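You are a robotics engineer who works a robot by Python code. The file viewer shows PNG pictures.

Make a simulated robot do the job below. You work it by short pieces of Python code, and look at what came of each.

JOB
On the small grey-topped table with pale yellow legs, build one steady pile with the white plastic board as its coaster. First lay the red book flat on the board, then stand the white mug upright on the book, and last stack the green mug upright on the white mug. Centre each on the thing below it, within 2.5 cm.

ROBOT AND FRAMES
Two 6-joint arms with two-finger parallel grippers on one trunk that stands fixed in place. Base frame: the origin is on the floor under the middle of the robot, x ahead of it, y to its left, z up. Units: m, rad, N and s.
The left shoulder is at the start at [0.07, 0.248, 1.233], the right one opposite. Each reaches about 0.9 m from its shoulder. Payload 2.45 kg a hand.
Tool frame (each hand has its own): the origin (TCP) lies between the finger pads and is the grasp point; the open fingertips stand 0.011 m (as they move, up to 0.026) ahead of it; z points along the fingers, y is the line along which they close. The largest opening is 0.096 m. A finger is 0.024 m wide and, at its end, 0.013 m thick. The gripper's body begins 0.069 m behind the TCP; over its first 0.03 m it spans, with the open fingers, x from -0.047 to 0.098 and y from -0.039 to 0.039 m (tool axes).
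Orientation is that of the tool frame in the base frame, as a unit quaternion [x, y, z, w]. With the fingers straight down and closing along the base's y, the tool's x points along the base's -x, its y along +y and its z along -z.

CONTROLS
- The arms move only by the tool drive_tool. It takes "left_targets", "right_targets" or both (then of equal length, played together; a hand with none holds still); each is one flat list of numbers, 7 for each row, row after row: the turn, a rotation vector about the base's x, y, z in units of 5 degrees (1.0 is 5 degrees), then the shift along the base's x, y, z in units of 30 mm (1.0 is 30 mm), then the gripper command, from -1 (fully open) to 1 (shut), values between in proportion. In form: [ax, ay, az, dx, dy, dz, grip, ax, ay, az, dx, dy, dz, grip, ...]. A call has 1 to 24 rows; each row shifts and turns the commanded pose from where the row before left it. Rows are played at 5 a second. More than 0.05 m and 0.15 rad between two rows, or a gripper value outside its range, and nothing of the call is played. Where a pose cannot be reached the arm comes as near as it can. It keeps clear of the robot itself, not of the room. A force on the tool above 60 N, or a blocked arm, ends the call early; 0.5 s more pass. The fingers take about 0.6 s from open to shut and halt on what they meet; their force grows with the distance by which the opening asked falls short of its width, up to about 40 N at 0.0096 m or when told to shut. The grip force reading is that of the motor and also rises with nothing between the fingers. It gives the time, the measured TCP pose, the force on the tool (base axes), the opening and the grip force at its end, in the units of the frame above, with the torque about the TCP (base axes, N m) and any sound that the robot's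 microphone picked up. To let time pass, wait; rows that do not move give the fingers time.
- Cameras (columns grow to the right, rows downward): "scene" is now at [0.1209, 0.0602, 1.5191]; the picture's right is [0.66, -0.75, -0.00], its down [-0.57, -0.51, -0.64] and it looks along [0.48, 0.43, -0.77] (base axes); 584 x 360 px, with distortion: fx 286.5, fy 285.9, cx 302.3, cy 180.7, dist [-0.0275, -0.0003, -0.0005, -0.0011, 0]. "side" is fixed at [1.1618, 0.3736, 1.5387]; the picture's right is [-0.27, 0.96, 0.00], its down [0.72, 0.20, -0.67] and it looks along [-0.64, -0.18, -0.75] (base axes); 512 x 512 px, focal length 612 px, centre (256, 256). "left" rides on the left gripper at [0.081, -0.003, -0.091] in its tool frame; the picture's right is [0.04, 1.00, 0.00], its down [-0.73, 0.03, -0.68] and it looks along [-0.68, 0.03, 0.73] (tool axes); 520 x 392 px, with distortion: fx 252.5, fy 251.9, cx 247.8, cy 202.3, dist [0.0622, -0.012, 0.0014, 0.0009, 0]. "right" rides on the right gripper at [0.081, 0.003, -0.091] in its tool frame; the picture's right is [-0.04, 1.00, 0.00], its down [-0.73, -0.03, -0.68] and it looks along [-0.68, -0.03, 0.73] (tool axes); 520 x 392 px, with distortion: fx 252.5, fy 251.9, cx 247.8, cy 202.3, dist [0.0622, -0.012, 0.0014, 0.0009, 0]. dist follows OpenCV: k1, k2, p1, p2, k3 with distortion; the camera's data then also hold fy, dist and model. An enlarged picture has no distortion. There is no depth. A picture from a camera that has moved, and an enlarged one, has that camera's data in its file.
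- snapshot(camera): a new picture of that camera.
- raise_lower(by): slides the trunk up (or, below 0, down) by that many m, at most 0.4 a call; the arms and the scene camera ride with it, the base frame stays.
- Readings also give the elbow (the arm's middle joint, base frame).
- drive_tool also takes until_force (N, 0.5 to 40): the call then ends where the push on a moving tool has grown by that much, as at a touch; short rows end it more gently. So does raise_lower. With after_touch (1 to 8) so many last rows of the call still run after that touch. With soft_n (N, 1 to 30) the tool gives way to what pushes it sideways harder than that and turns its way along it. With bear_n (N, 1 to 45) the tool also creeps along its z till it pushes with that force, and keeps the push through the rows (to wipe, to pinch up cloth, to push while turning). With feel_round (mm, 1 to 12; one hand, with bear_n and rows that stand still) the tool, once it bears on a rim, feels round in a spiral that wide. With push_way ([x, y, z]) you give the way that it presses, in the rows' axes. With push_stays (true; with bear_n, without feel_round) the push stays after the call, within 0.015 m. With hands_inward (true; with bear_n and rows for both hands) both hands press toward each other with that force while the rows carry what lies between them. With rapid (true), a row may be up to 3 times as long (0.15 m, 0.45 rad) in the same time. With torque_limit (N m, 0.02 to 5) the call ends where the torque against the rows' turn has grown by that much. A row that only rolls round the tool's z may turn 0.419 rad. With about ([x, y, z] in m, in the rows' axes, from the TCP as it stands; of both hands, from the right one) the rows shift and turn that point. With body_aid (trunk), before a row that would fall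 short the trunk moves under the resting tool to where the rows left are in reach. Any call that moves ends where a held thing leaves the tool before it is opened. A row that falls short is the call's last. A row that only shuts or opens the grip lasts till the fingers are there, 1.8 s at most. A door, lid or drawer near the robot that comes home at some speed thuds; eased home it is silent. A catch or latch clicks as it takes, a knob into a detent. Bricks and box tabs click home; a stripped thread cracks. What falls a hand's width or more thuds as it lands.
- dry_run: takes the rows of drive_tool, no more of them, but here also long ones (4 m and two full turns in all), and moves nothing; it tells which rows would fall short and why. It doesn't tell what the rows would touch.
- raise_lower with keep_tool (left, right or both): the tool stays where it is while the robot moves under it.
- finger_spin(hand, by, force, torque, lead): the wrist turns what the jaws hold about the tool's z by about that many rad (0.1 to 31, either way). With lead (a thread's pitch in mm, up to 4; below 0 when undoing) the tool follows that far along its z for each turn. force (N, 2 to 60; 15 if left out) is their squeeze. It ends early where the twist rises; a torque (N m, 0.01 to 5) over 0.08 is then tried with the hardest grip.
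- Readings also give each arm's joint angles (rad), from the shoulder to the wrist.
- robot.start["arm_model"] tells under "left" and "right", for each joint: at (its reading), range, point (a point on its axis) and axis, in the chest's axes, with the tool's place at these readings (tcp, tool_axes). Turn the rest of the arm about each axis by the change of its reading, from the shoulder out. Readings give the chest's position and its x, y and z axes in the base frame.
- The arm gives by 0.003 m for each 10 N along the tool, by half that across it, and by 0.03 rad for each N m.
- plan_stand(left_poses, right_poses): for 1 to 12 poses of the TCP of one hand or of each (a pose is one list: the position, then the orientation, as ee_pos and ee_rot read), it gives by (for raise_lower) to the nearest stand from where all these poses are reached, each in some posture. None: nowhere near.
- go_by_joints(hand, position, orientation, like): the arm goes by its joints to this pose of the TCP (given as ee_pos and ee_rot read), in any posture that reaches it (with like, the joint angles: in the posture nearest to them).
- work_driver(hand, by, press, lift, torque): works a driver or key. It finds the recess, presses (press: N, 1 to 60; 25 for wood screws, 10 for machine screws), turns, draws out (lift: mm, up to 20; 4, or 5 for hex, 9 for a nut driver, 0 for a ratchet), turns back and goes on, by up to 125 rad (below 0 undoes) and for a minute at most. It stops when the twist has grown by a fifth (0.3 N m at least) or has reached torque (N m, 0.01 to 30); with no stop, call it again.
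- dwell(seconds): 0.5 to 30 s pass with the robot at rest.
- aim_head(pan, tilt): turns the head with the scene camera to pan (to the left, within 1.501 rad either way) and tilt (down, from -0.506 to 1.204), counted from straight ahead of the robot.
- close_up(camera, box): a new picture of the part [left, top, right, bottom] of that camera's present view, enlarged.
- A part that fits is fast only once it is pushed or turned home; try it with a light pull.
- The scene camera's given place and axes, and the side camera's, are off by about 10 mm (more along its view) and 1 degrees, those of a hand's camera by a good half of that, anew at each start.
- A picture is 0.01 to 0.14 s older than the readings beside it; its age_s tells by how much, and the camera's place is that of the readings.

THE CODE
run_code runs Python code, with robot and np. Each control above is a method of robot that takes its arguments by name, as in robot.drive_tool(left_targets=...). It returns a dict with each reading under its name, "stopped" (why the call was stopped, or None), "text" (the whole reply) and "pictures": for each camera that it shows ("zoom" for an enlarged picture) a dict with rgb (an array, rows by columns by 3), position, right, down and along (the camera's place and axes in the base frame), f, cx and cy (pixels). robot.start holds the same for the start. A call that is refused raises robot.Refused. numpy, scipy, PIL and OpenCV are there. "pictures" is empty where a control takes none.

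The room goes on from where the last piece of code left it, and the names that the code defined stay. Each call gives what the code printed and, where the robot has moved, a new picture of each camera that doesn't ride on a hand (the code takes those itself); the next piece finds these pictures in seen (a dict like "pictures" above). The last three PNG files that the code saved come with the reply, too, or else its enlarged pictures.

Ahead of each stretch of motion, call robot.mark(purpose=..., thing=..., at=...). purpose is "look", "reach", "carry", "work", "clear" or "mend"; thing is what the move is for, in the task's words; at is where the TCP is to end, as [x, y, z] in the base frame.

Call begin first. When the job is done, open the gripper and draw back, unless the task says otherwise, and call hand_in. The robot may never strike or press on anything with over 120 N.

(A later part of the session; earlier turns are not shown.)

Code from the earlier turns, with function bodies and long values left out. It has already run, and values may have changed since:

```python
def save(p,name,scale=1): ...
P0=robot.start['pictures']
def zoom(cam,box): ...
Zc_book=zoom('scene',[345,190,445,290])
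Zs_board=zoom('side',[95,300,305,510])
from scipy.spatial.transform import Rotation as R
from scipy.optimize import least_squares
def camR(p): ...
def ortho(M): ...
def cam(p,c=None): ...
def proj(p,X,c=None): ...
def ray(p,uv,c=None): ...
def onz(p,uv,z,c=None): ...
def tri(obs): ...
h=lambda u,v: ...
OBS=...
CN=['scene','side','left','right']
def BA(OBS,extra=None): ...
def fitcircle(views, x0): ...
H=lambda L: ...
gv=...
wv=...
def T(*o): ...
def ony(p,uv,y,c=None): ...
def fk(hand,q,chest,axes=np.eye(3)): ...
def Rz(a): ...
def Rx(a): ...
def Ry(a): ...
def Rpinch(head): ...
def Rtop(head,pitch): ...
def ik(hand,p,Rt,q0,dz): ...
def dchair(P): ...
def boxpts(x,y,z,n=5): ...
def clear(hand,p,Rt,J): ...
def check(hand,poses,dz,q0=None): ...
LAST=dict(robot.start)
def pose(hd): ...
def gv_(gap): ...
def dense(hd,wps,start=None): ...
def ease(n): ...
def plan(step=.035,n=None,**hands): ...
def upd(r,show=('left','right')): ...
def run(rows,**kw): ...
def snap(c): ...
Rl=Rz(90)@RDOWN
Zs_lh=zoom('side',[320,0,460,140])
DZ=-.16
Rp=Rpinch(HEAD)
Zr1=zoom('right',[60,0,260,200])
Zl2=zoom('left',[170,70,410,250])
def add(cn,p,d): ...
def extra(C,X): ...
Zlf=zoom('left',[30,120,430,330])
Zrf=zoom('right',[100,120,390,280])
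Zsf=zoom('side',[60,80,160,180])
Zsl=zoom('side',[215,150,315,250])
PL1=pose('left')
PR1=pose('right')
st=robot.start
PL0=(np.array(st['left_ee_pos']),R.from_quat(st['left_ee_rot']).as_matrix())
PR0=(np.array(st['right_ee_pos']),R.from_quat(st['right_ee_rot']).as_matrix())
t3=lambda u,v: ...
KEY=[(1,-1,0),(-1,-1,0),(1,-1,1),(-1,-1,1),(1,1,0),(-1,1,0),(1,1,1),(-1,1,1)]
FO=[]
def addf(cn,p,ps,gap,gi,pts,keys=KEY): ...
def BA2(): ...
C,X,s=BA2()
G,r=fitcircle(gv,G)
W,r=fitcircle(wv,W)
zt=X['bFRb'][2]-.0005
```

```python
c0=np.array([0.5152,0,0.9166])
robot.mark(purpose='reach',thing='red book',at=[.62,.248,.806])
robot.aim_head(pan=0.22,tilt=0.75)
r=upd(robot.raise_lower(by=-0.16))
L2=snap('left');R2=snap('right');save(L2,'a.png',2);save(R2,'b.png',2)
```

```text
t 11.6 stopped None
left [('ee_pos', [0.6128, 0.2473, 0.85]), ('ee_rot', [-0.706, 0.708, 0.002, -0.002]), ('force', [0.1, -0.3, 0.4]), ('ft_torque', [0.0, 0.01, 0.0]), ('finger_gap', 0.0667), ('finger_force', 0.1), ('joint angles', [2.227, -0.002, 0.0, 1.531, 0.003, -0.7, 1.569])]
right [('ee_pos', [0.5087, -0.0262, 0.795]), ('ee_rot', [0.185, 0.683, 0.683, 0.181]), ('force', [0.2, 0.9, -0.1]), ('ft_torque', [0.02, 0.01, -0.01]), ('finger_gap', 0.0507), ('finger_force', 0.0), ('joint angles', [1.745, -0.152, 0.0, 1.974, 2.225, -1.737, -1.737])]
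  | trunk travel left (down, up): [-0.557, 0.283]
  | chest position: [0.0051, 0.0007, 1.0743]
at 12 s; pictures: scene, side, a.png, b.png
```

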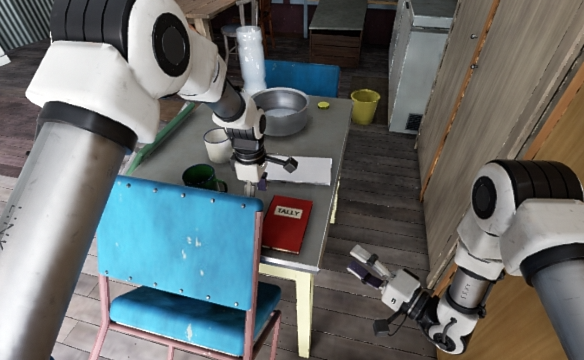

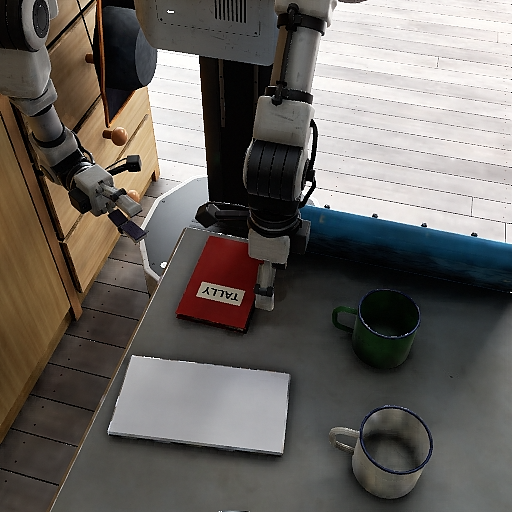

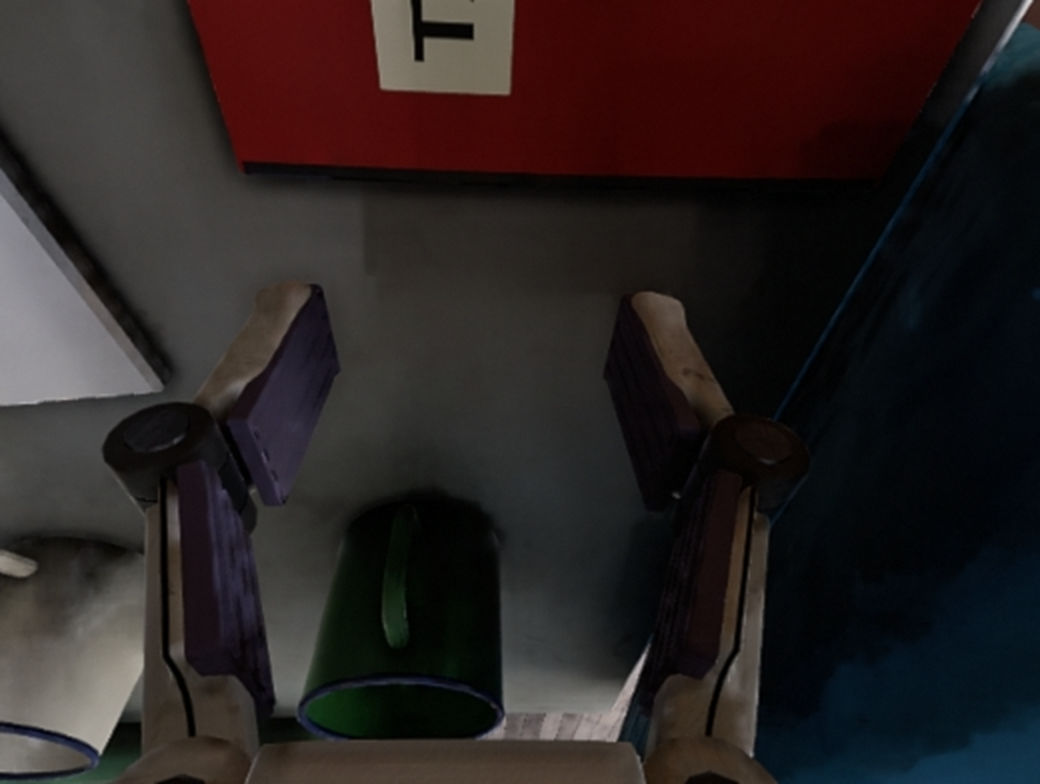

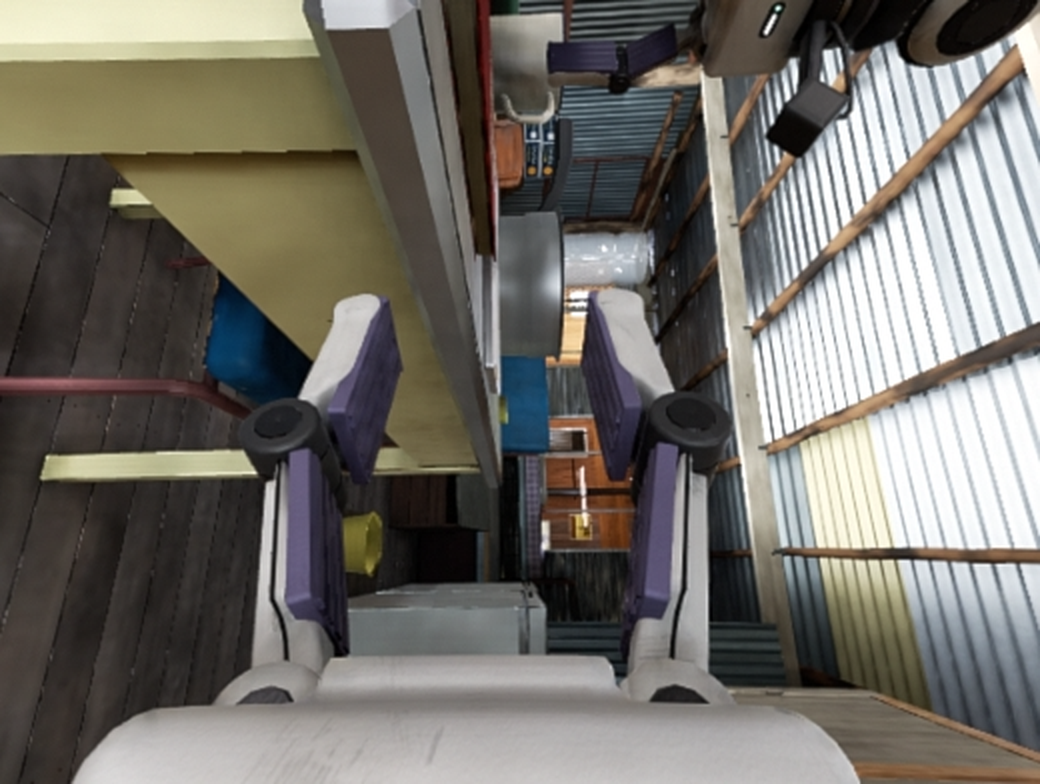

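```python
add('left',L2,{'l1':(381,90),'l2':(510,95),'bFL':(242,172)})
C,X,s=BA2()
for k in ('l1','bFR','bFL','bNR','bFRb','tNR'): print(k,X[k])
print(s.x[24:30])
Zr2=zoom('right',[140,0,300,140]);save(Zr2,'a.png',2)
Zc2=zoom('scene',[230,140,350,280]);save(Zc2,'b.png',2)
```

```text
l1 [0.6358 0.2057 0.7944]
bFR [0.6738 0.1156 0.794 ]
bFL [0.6732 0.2252 0.7944]
bNR [0.5084 0.1159 0.794 ]
bFRb [0.6737 0.1153 0.7817]
tNR [0.4881 0.0675 0.78  ]
[0.0089 0.0194 0.0241 0.0116 0.0425 0.0025]
at 12 s; pictures: a.png, b.png
```

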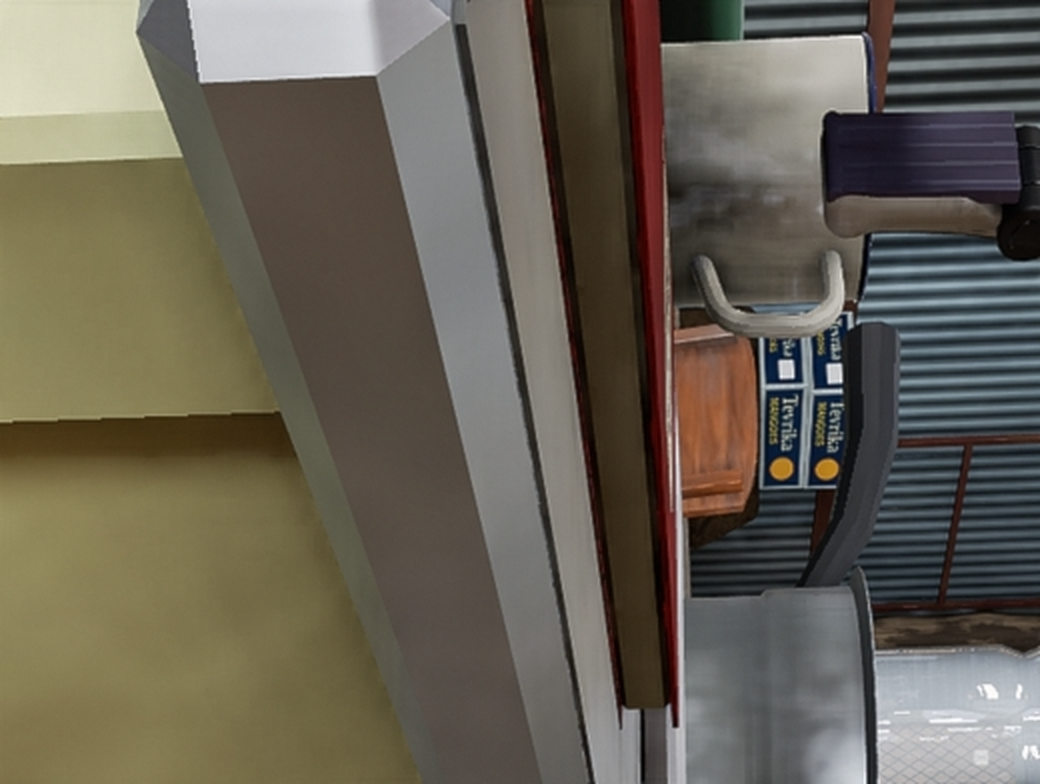

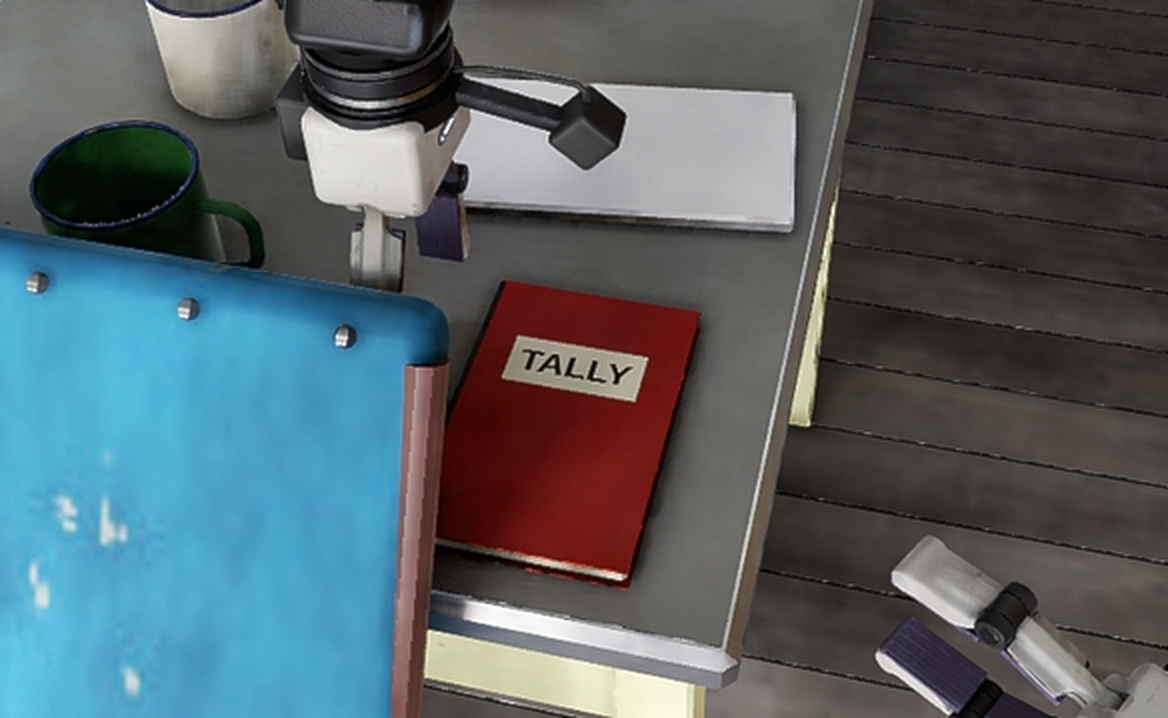

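```python
c=C['right']
print('book bottom',ony(Zr2,h(524,0),.1158,c),ony(Zr2,h(617,725),.1158,c))
print('book top',ony(Zr2,h(628,0),.1158,c),ony(Zr2,h(677,725),.1158,c))
print('table edge',ony(Zr2,h(456,30),.066,c),ony(Zr2,h(584,780),.066,c),ony(Zr2,h(467,30),.068,c))
print('table side',ony(Zr2,h(377,76),.0615,c),ony(Zr2,h(200,82),.0615,c))
print('left tip',ony(Zr2,h(822,155),.2473,c))
add('scene',Zc2,{'l1':(517,335),'l2':(501,379),'l3':(648,357),'l4':(635,403),'bFR':(700,312),'bFL':(504,281),'bNR':(628,577),'s1':(344,336),'wNR':(790,221),'wFR':(792,94)})
add('right',Zr2,{'bFR':(677,725),'bFRb':(618,725)})
C,X,s=BA2()
for k in C: print(k,C[k])
for k in X: print(k,X[k])
print(np.sqrt(np.mean(s.fun**2)))
```

```text
book bottom [0.5201 0.1158 0.7801] [0.6732 0.1158 0.78  ]
book top [0.5206 0.1158 0.7925] [0.6738 0.1158 0.7931]
table edge [0.4878 0.066  0.7795] [0.613 0.066 0.779] [0.4893 0.068  0.7802]
table side [0.4883 0.0615 0.7726] [0.4882 0.0615 0.7569]
left tip [0.6479 0.2473 0.8283]
scene [-0.0015  0.0058  0.0057  0.0088 -0.0056 -0.0006]
side [-0.0056 -0.0016 -0.0061 -0.0112  0.0109  0.0018]
left [ 0.0043  0.0021  0.0133 -0.0043  0.0044  0.0097]
right [ 0.0022  0.0028  0.0003 -0.0018  0.002  -0.0134]
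l1 [0.6358 0.2058 0.7943]
l2 [0.6058 0.2056 0.794 ]
l3 [0.6362 0.1356 0.7941]
l4 [0.606  0.1355 0.794 ]
bFR [0.6739 0.1158 0.7936]
bFL [0.6733 0.2254 0.7942]
bNR [0.5081 0.1161 0.7937]
bFRb [0.6737 0.1156 0.7808]
tNR [0.4883 0.0678 0.7802]
wFL [0.8427 0.3209 0.7913]
wNL [0.7281 0.3042 0.7909]
wNR [0.7596 0.0811 0.7908]
wFR [0.8735 0.0971 0.7909]
s1 [0.5149 0.2355 0.9166]
0.9709788232955929
at 12 s; pictures: none, as the robot has not moved
```

```python
zt=0.780
robot.mark(purpose='reach',thing='red book',at=[.618,.244,.805])
rows,tr=plan(n=4,left=[([.618,.244,.8052],Rl,None)])
r=run(rows)
robot.mark(purpose='work',thing='red book',at=[.618,.1485,.805])
p,_=pose('left')
rows,tr=plan(n=12,left=[([p[0],.1485,p[2]],None,None)])
r=run(rows,until_force=10)
Zs3=zoom('side',[120,200,270,350]);save(Zs3,'a.png',2)
R3=snap('right');save(R3,'b.png',2)
Zc3=zoom('scene',[270,170,390,290]);save(Zc3,'c.png',2)
```

```text
t 12.9 stopped None
left [('ee_pos', [0.6171, 0.2445, 0.8039]), ('ee_rot', [-0.707, 0.708, 0.0, 0.0]), ('force', [0.1, 0.0, 0.7]), ('ft_torque', [0.02, -0.01, 0.04]), ('finger_gap', 0.0667), ('finger_force', 0.1), ('joint angles', [2.131, -0.01, 0.0, 1.501, 0.009, -0.627, 1.573])]
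  | left joints allow a turn about the tool's z of: [4.538, -1.396]
  | trunk travel left (down, up): [-0.557, 0.283]
  | chest position: [0.0054, 0.0008, 1.0742]
t 17.3 stopped None
left [('ee_pos', [0.6175, 0.1475, 0.8044]), ('ee_rot', [-0.706, 0.708, 0.0, 0.001]), ('force', [-0.1, 0.3, -0.2]), ('ft_torque', [0.01, 0.02, -0.02]), ('finger_gap', 0.0667), ('finger_force', 0.0), ('joint angles', [2.126, -0.23, 0.0, 1.456, 0.192, -0.665, 1.614])]
  | left joints allow a turn about the tool's z of: [4.538, -1.396]
  | trunk travel left (down, up): [-0.557, 0.283]
  | chest position: [0.0052, 0.0002, 1.0742]
at 17 s; pictures: scene, side, a.png, b.png, c.png
```

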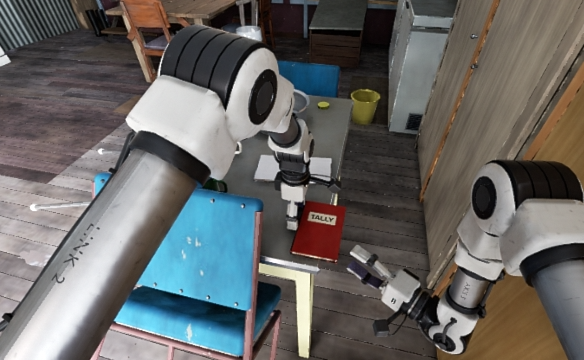

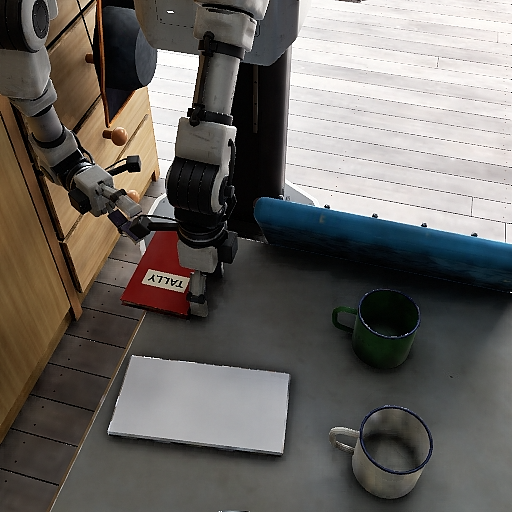

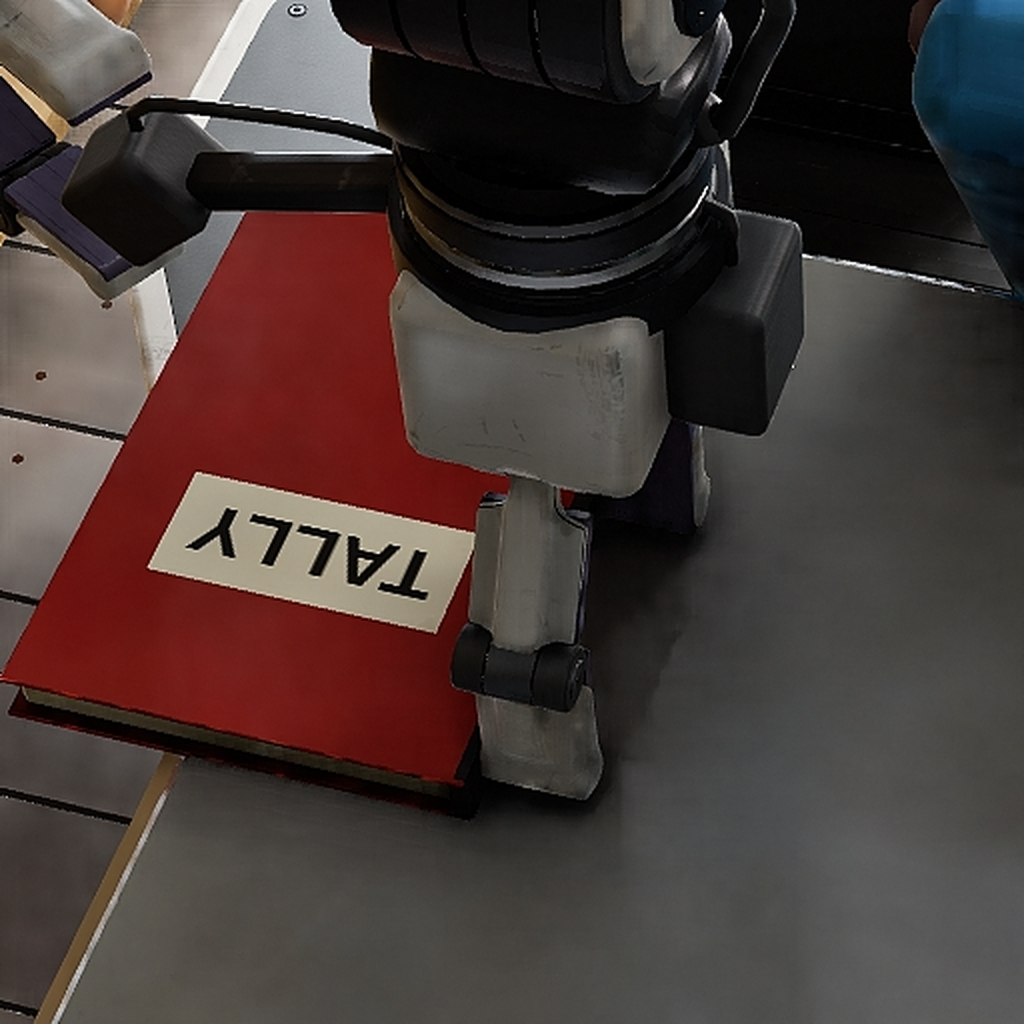

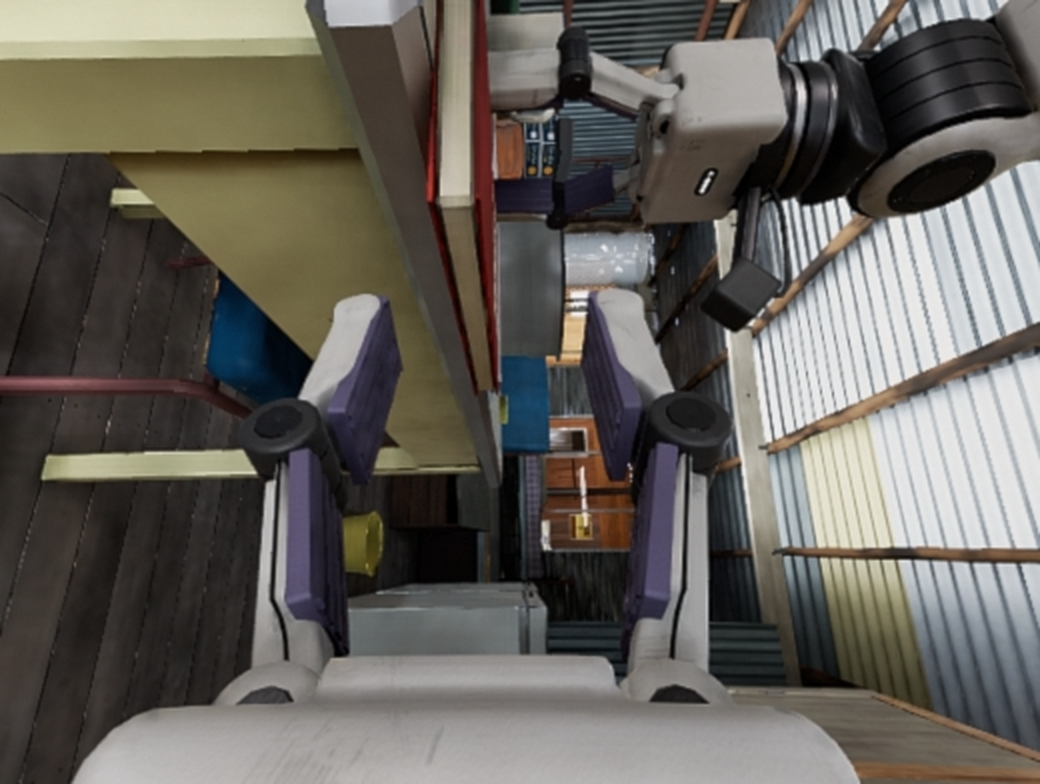

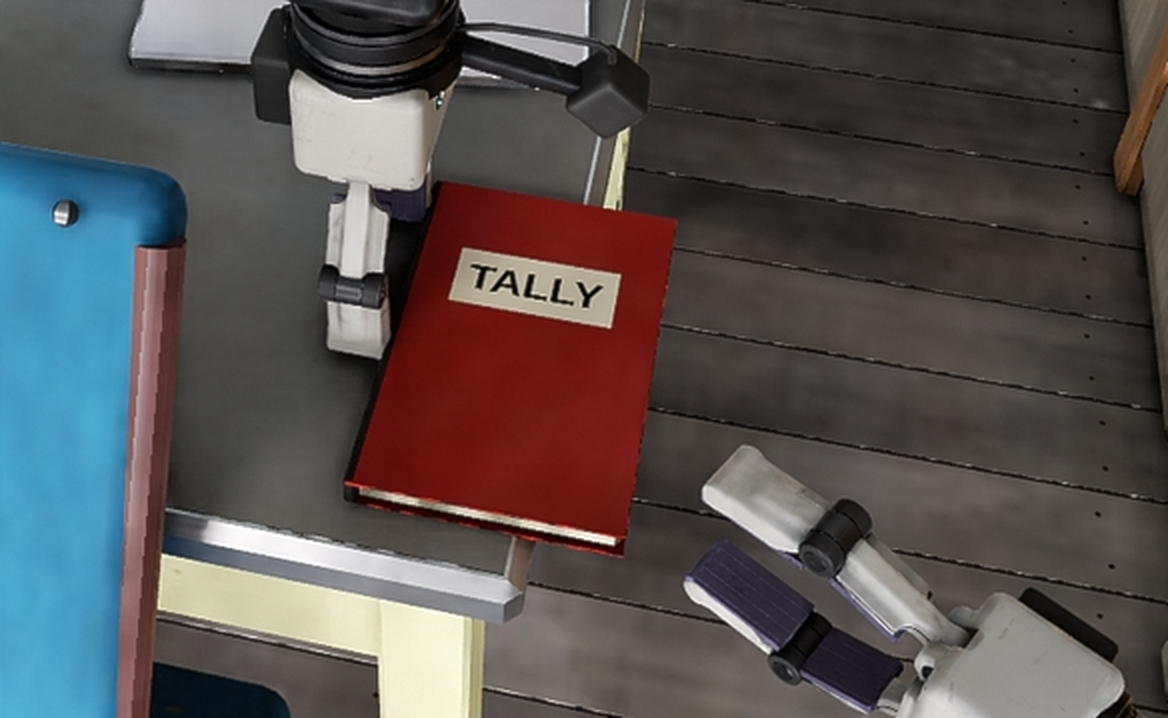

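```python
ztop=.7937
cs=[onz(Zc3,h(*uv),ztop,C['scene']) for uv in [(439,183),(677,220),(627,541),(345,482)]]
print(np.array(cs)); print(onz(Zs3,h(2,678),ztop,C['side']),onz(Zs3,h(463,783),ztop,C['side']))
bc=np.mean(cs,0);bc[2]=.7865;print(bc)
Bc=np.mean([X[k] for k in('wFL','wNL','wNR','wFR')],0); e=X['wFL']-X['wFR']+X['wNL']-X['wNR']; Bang=np.rad2deg(np.arctan2(e[1],e[0]))-90; zb=.790
print(Bc,Bang)
pin=np.array([.545,.026,.7875]); tcpb=pin-[0,0,.001]-bc
def bookpose(al,lift=0):
    Rb=Rz(Bang)@Rx(-al); piv=np.r_[Bc[:2],zb+lift]+Rz(Bang)@[0,.055,0]
    return piv-Rb@[0,.055,-.0065],Rb
for al in (12,15,18):
    c,Rb=bookpose(al); check('right',[('place%d'%al,c+Rb@tcpb,Rb@Rp)],DZ,LAST['right_joint angles']); print(c+Rb@tcpb)
Rhold=Rtop(5,58); hov=np.array([.79,.275,.865])-.026*Rhold[:,2]
p,_=pose('left')
rows,tr=plan(step=.04,left=[(p+[.003,.008,.03],Rl,.066),(hov,Rhold,0.0)],right=[(pin,Rp,.036)])
print(len(rows['left_targets'])//7)
check('left',tr['left'][::3],DZ,LAST['left_joint angles'])
print(robot.dry_run(**rows)['text'])
```

```text
[[0.6712 0.134  0.7937]
 [0.6723 0.0251 0.7937]
 [0.5057 0.0251 0.7937]
 [0.5073 0.1356 0.7937]]
[0.6721 0.0256 0.7937] [0.672  0.1347 0.7937]
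[0.5891 0.0799 0.7865]
[0.801  0.2008 0.791 ] 7.924329156522688
place12 err 0.000 [ 1.49 -0.31  0.53  1.84 -0.88 -0.76] elb [ 0.43 -0.13  1.01] wr [ 0.69 -0.04  0.86] {'body': 0.116, 'wrist': 0.185, 'fore': 0.21, 'bodyz': 0.008, 'wristz': 0.016}
[0.7642 0.145  0.819 ]
place15 err 0.000 [ 1.54 -0.32  0.59  1.82 -0.85 -0.77] elb [ 0.43 -0.13  1.03] wr [ 0.69 -0.04  0.87] {'body': 0.112, 'wrist': 0.18, 'fore': 0.205, 'bodyz': 0.016, 'wristz': 0.026}
[0.764  0.1467 0.8245]
place18 err 0.000 [ 1.58 -0.34  0.63  1.8  -0.82 -0.77] elb [ 0.43 -0.12  1.04] wr [ 0.68 -0.03  0.89] {'body': 0.108, 'wrist': 0.174, 'fore': 0.2, 'bodyz': 0.024, 'wristz': 0.037}
[0.7637 0.1486 0.8298]
15
0 err 0.000 [ 2.13 -0.23  1.46  0.2  -0.66  1.61] elb [0.4  0.16 1.24] wr [0.62 0.15 1.01] {'body': 0.017, 'wrist': 0.025, 'fore': 0.071, 'bodyz': 0.093, 'wristz': 0.099}
3 err 0.000 [ 2.21 -0.21  1.48  0.11 -0.68  1.5 ] elb [0.39 0.17 1.26] wr [0.62 0.16 1.05] {'body': 0.029, 'wrist': 0.041, 'fore': 0.103, 'bodyz': 0.129, 'wristz': 0.141}
6 err 0.000 [ 2.24 -0.18  1.5  -0.05 -0.58  1.26] elb [0.38 0.18 1.28] wr [0.62 0.17 1.07] {'body': 0.033, 'wrist': 0.057, 'fore': 0.114, 'bodyz': 0.132, 'wristz': 0.16}
9 err 0.000 [ 2.24 -0.12  1.48 -0.21 -0.46  0.99] elb [0.39 0.21 1.28] wr [0.62 0.2  1.07] {'body': 0.023, 'wrist': 0.076, 'fore': 0.121, 'bodyz': 0.127, 'wristz': 0.168}
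12 err 0.000 [ 2.19 -0.03  1.39 -0.28 -0.35  0.62] elb [0.4  0.24 1.26] wr [0.64 0.23 1.07] {'body': 0.034, 'wrist': 0.1, 'fore': 0.127, 'bodyz': 0.116, 'wristz': 0.168}
15 err 0.000 [ 2.12  0.03  1.26 -0.15 -0.31  0.19] elb [0.41 0.26 1.24] wr [0.67 0.26 1.06] {'body': 0.06, 'wrist': 0.125, 'fore': 0.134, 'bodyz': 0.108, 'wristz': 0.164}
every row is in reach
at 17 s; pictures: scene, side
```

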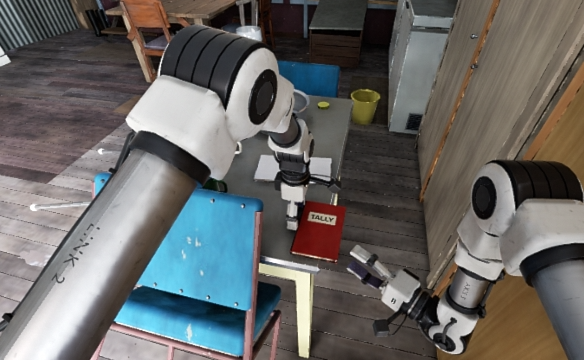

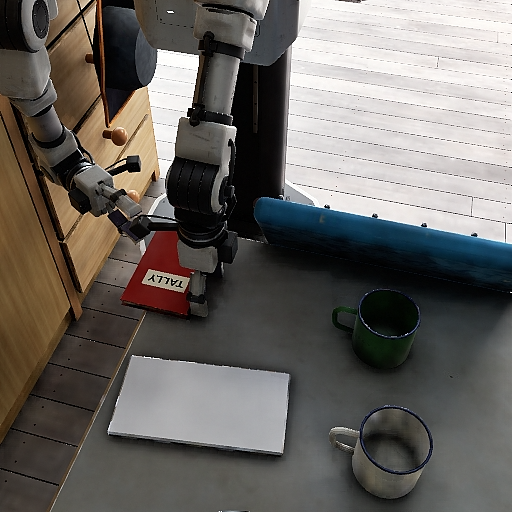

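```python
rows,tr=plan(step=.04,left=[(p+[.004,.008,.03],Rl,.066),([.69,.195,.872],Rtop(62,80),.04),(hov,Rhold,0.002)],right=[(pin,Rp,.036)])
robot.mark(purpose='reach',thing='red book',at=list(pin))
r=run(rows)
R4=zoom('right',[150,70,350,250]);save(R4,'a.png',2)
Zc4=zoom('scene',[270,170,390,290]);save(Zc4,'b.png',2)
```

```text
t 20.9 stopped None
left [('ee_pos', [0.7774, 0.2748, 0.8886]), ('ee_rot', [-0.043, 0.96, 0.011, 0.278]), ('force', [-0.5, -0.3, -1.2]), ('ft_torque', [0.0, 0.01, 0.04]), ('finger_gap', 0.0024), ('finger_force', 0.1), ('joint angles', [2.124, 0.033, 0.0, 1.258, -0.15, -0.302, 0.185])]
right [('ee_pos', [0.5444, 0.0273, 0.7887]), ('ee_rot', [0.183, 0.684, 0.681, 0.186]), ('force', [0.2, 0.8, 1.2]), ('ft_torque', [-0.03, 0.02, 0.01]), ('finger_gap', 0.038), ('finger_force', 0.1), ('joint angles', [1.738, -0.298, 0.0, 1.822, 2.389, -1.672, -1.606])]
  | left joints allow a turn about the tool's z of: [3.142, -2.793]
  | right joints allow a turn about the tool's z of: [4.538, -1.396]
  | trunk travel left (down, up): [-0.557, 0.283]
  | chest position: [0.0055, 0.0011, 1.0742]
at 21 s; pictures: scene, side, a.png, b.png
```

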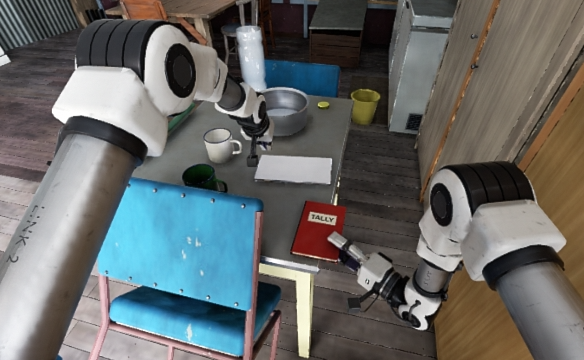

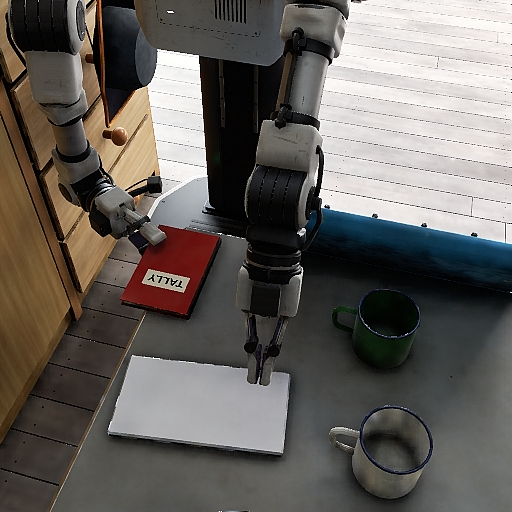

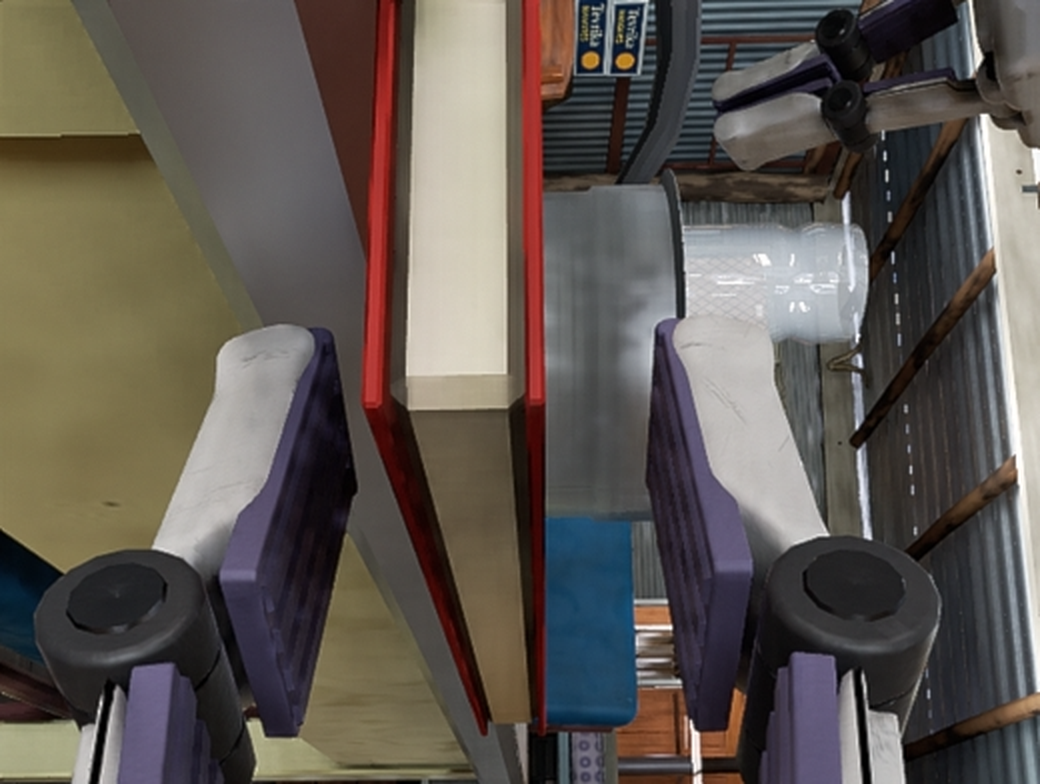

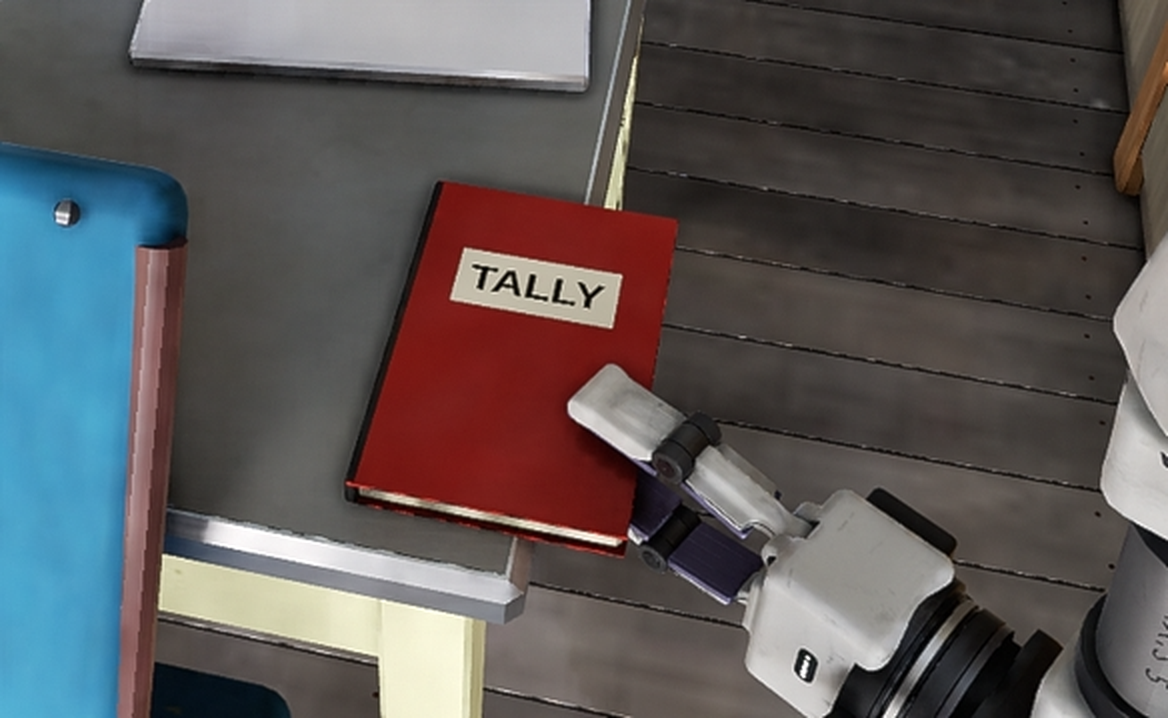

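```python
r=run({'right_targets':[0,0,0,0,0,-.001/.03,1.0]+[0,0,0,0,0,0,1.0]})
pg,Rg=pose('right'); tcpb=pg-(bc+[0,0,pg[2]-bc[2]]); RgB=Rg.copy()
if .008<LAST['right_finger_gap']<.015:
    c,Rb=bookpose(15)
    robot.mark(purpose='carry',thing='red book',at=list(c+Rb@tcpb))
    rows,tr=plan(n=5,right=[(pg+[.002,0,.025],Rg,0),(pg+[.015,0,.052],Rx(-3)@Rg,0)])
    r=run(rows)
R5=zoom('right',[150,0,350,280]);save(R5,'a.png',2)
```

```text
t 21.4 stopped None
right [('ee_pos', [0.544, 0.0256, 0.7862]), ('ee_rot', [0.182, 0.685, 0.681, 0.186]), ('force', [-0.3, -1.1, 0.2]), ('ft_torque', [0.03, 0.08, 0.05]), ('finger_gap', 0.0141), ('finger_force', 35.2), ('joint angles', [1.737, -0.295, 0.0, 1.82, 2.388, -1.669, -1.606])]
  | right joints allow a turn about the tool's z of: [4.538, -1.396]
  | trunk travel left (down, up): [-0.557, 0.283]
  | chest position: [0.0056, 0.0011, 1.0742]
t 22.9 stopped None
right [('ee_pos', [0.5608, 0.0272, 0.8388]), ('ee_rot', [0.177, 0.702, 0.664, 0.188]), ('force', [0.1, -0.1, -1.7]), ('ft_torque', [-0.11, 0.05, 0.01]), ('finger_gap', 0.0141), ('finger_force', 40.0), ('joint angles', [1.906, -0.325, 0.0, 1.901, 2.402, -1.604, -1.532])]
  | right joints allow a turn about the tool's z of: [4.538, -1.396]
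  | trunk travel left (down, up): [-0.557, 0.283]
  | chest position: [0.0046, 0.0001, 1.0735]
at 23 s; pictures: scene, side, a.png
```

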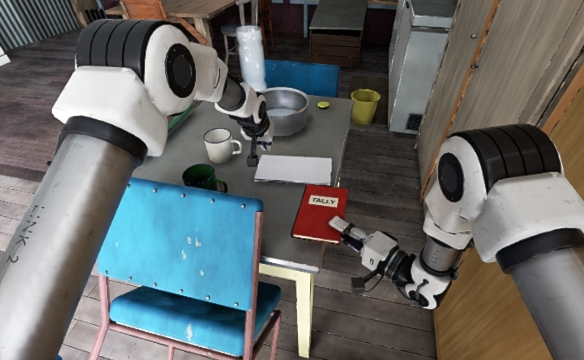

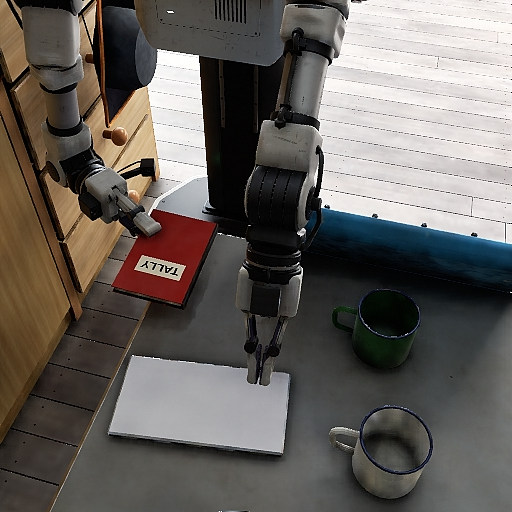

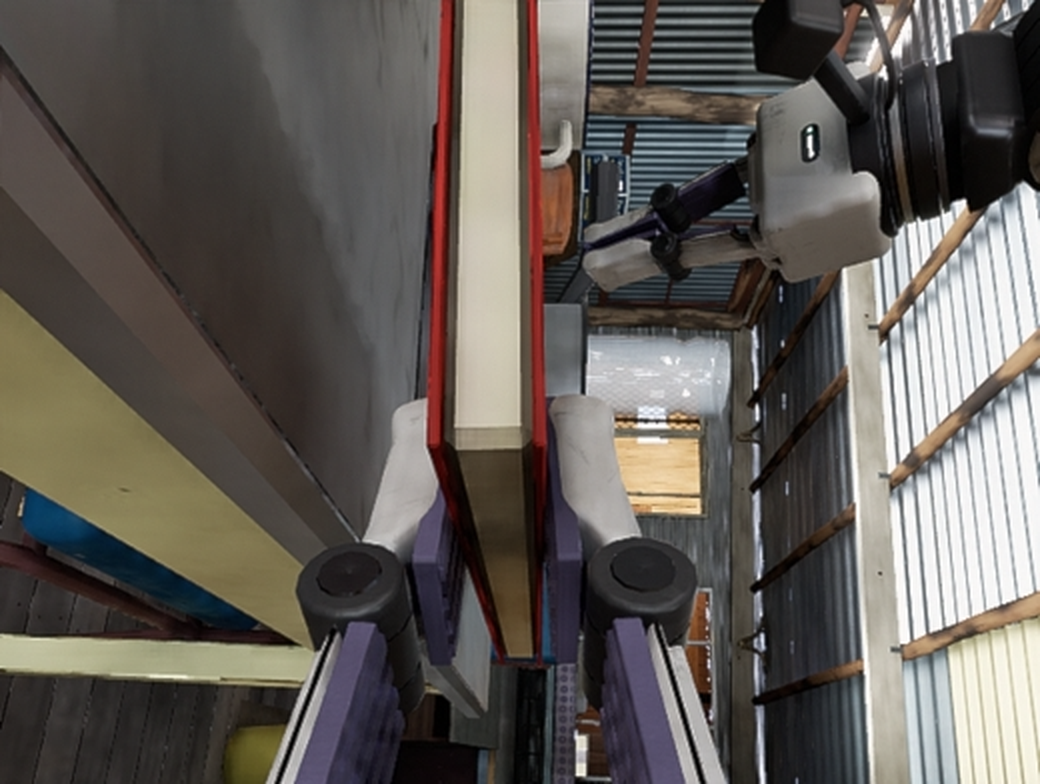

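```python
AL=14
c,Rb=bookpose(AL,.012); tgt=c+Rb@tcpb; Rt=Rb@Rp
p,_=pose('right')
rows,tr=plan(step=.03,right=[((p+tgt)/2+[0,-.004,.008],Rz(4)@Rx(-8)@Rp,0),(tgt,Rt,0)])
check('right',tr['right'][::2],DZ,LAST['right_joint angles'])
d=robot.dry_run(**rows)['text'];print(d)
if d.startswith('every'):
    r=run(rows)
    Zs5=zoom('side',[95,300,305,510]);save(Zs5,'a.png',2)
    Zc5=zoom('scene',[240,125,350,215]);save(Zc5,'b.png',2)
```

```text
0 err 0.000 [ 1.91 -0.32  1.9   2.39 -1.6  -1.53] elb [ 0.42 -0.13  1.16] wr [ 0.46 -0.15  0.85] {'body': 0.169, 'wrist': 0.22, 'fore': 0.289, 'bodyz': 0.022, 'wristz': 0.02}
2 err 0.000 [ 1.91 -0.33  1.8   2.38 -1.51 -1.47] elb [ 0.42 -0.13  1.16] wr [ 0.49 -0.14  0.86] {'body': 0.154, 'wrist': 0.206, 'fore': 0.275, 'bodyz': 0.026, 'wristz': 0.025}
4 err 0.000 [ 1.89 -0.33  1.58  2.33 -1.33 -1.34] elb [ 0.42 -0.12  1.15] wr [ 0.55 -0.11  0.87] {'body': 0.128, 'wrist': 0.185, 'fore': 0.252, 'bodyz': 0.03, 'wristz': 0.032}
6 err 0.000 [ 1.83 -0.33  1.31  2.23 -1.15 -1.2 ] elb [ 0.43 -0.12  1.13] wr [ 0.6  -0.09  0.87] {'body': 0.105, 'wrist': 0.172, 'fore': 0.229, 'bodyz': 0.032, 'wristz': 0.036}
8 err 0.000 [ 1.7  -0.33  0.95  2.05 -0.97 -1.  ] elb [ 0.43 -0.12  1.08] wr [ 0.66 -0.06  0.88] {'body': 0.099, 'wrist': 0.172, 'fore': 0.213, 'bodyz': 0.029, 'wristz': 0.036}
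10 err 0.000 [ 1.57 -0.33  0.64  1.86 -0.87 -0.79] elb [ 0.43 -0.13  1.04] wr [ 0.68 -0.04  0.88] {'body': 0.108, 'wrist': 0.178, 'fore': 0.206, 'bodyz': 0.026, 'wristz': 0.035}
every row is in reach
t 26.0 stopped None
right [('ee_pos', [0.7623, 0.1461, 0.8358]), ('ee_rot', [0.107, 0.77, 0.607, 0.164]), ('force', [-0.6, 0.0, -2.3]), ('ft_torque', [-0.08, 0.08, -0.01]), ('finger_gap', 0.0141), ('finger_force', 39.8), ('joint angles', [1.583, -0.328, 0.0, 0.665, 1.885, -0.876, -0.82])]
  | right joints allow a turn about the tool's z of: [3.665, -2.094]
  | trunk travel left (down, up): [-0.557, 0.283]
  | chest position: [0.005, 0.0004, 1.0735]
at 26 s; pictures: scene, side, a.png, b.png
```

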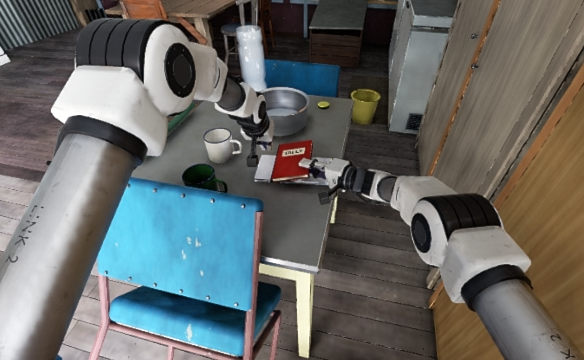

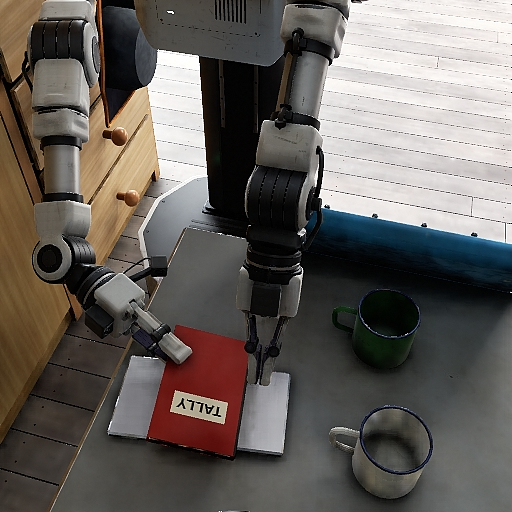

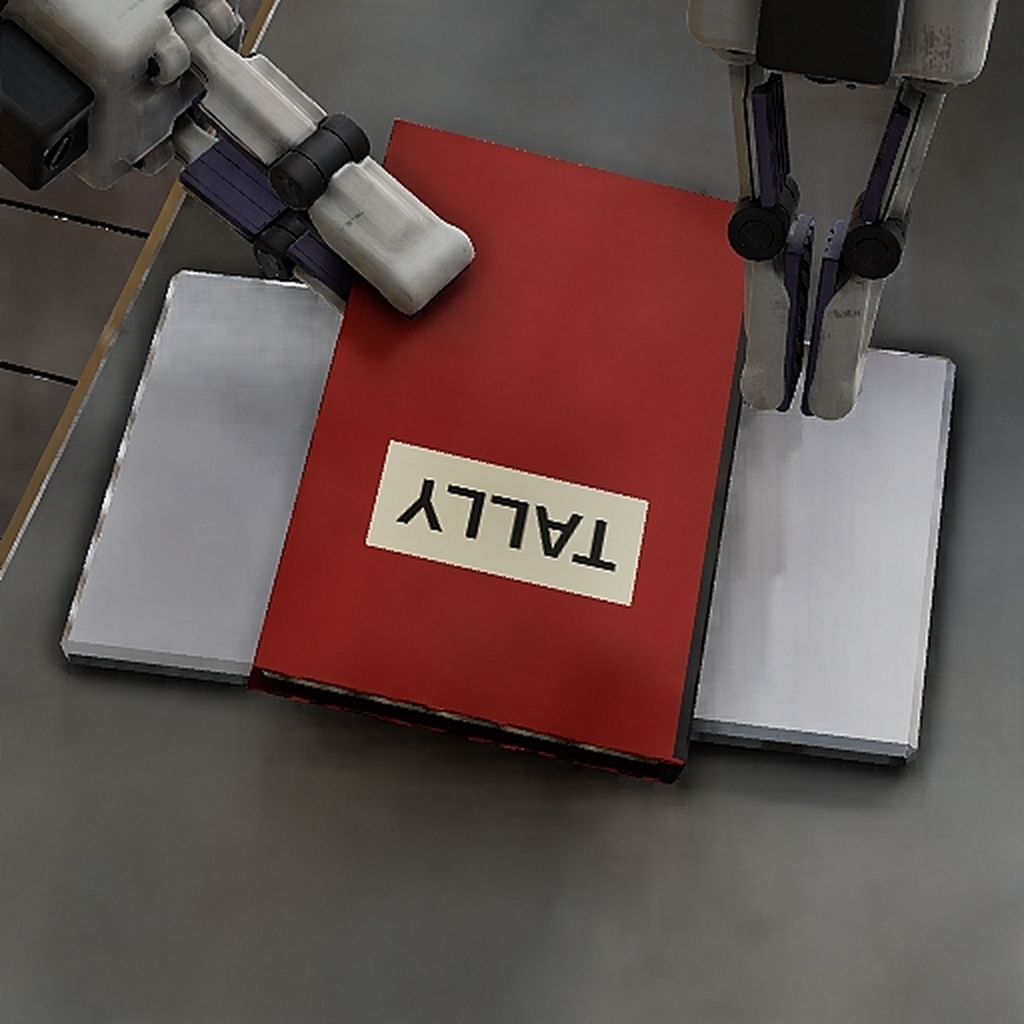

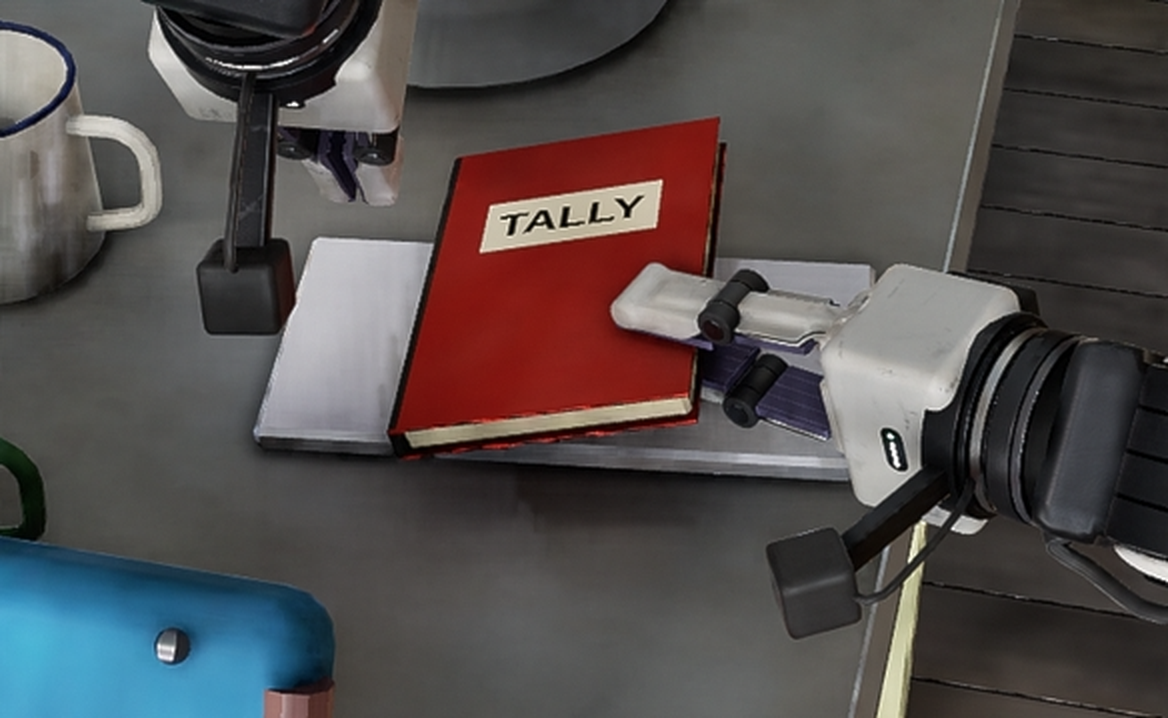

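```python
b0=np.array([(X['bFL'][0]+X['bFR'][0])/4+X['bNR'][0]/2,(X['bFL'][1]+X['bFR'][1])/2,.7939])
BM={k:np.r_[(X[k]-b0)[:2],0] for k in('l1','l2','l3','l4','bFR','bFL','bNR')}; BM['bNL']=np.array([-.0827,.0548,0])
def fitbook(views,x0):
    def f(x):
        M=R.from_rotvec(x[3:]).as_matrix(); r=[]
        for cn,p,d in views:
            for k,uv in d.items(): r+=list(proj(p,x[:3]+M@BM[k],C[cn])[0]-h(*uv))
        return r
    s=least_squares(f,x0,x_scale=.01); M=R.from_rotvec(s.x[3:]).as_matrix()
    print('top centre',s.x[:3],'ZYX',R.from_matrix(M).as_euler('ZYX',degrees=True),'res',np.abs(s.fun).max())
    return s.x[:3],M
bt,Mb=fitbook([('side',Zs5,{'l1':(630,605),'l2':(647,500),'l3':(365,545),'l4':(392,441),'bNR':(395,121),'bFR':(253,666),'bFL':(685,760)}),
 ('scene',Zc5,{'l1':(489,205),'l2':(480,253),'l3':(662,180),'l4':(656,228),'bFR':(719,117),'bFL':(456,157),'bNR':(694,393),'bNL':(388,433)})],[.8,.2,.83,-.24,0,.14])
for k in('bFL','bNL','bFR','bNR'): print(k,'bottom in board frame',Rz(-Bang)@(bt+Mb@(BM[k]-[0,0,.0135])-Bc))
print(pose('right')[0]+pose('right')[1]@[.012,-.02,.024]-Bc)
```

```text
top centre [0.7989 0.2041 0.8306] ZYX [  8.1624  -0.4469 -13.3799] res 1.7724126514872864
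bFL bottom in board frame [0.0808 0.0541 0.0145]
bNL bottom in board frame [-0.0843  0.0534  0.0132]
bFR bottom in board frame [ 0.0817 -0.0525  0.0399]
bNR bottom in board frame [-0.0841 -0.053   0.0385]
[-0.0399 -0.0336  0.0189]
at 26 s; pictures: none, as the robot has not moved
```

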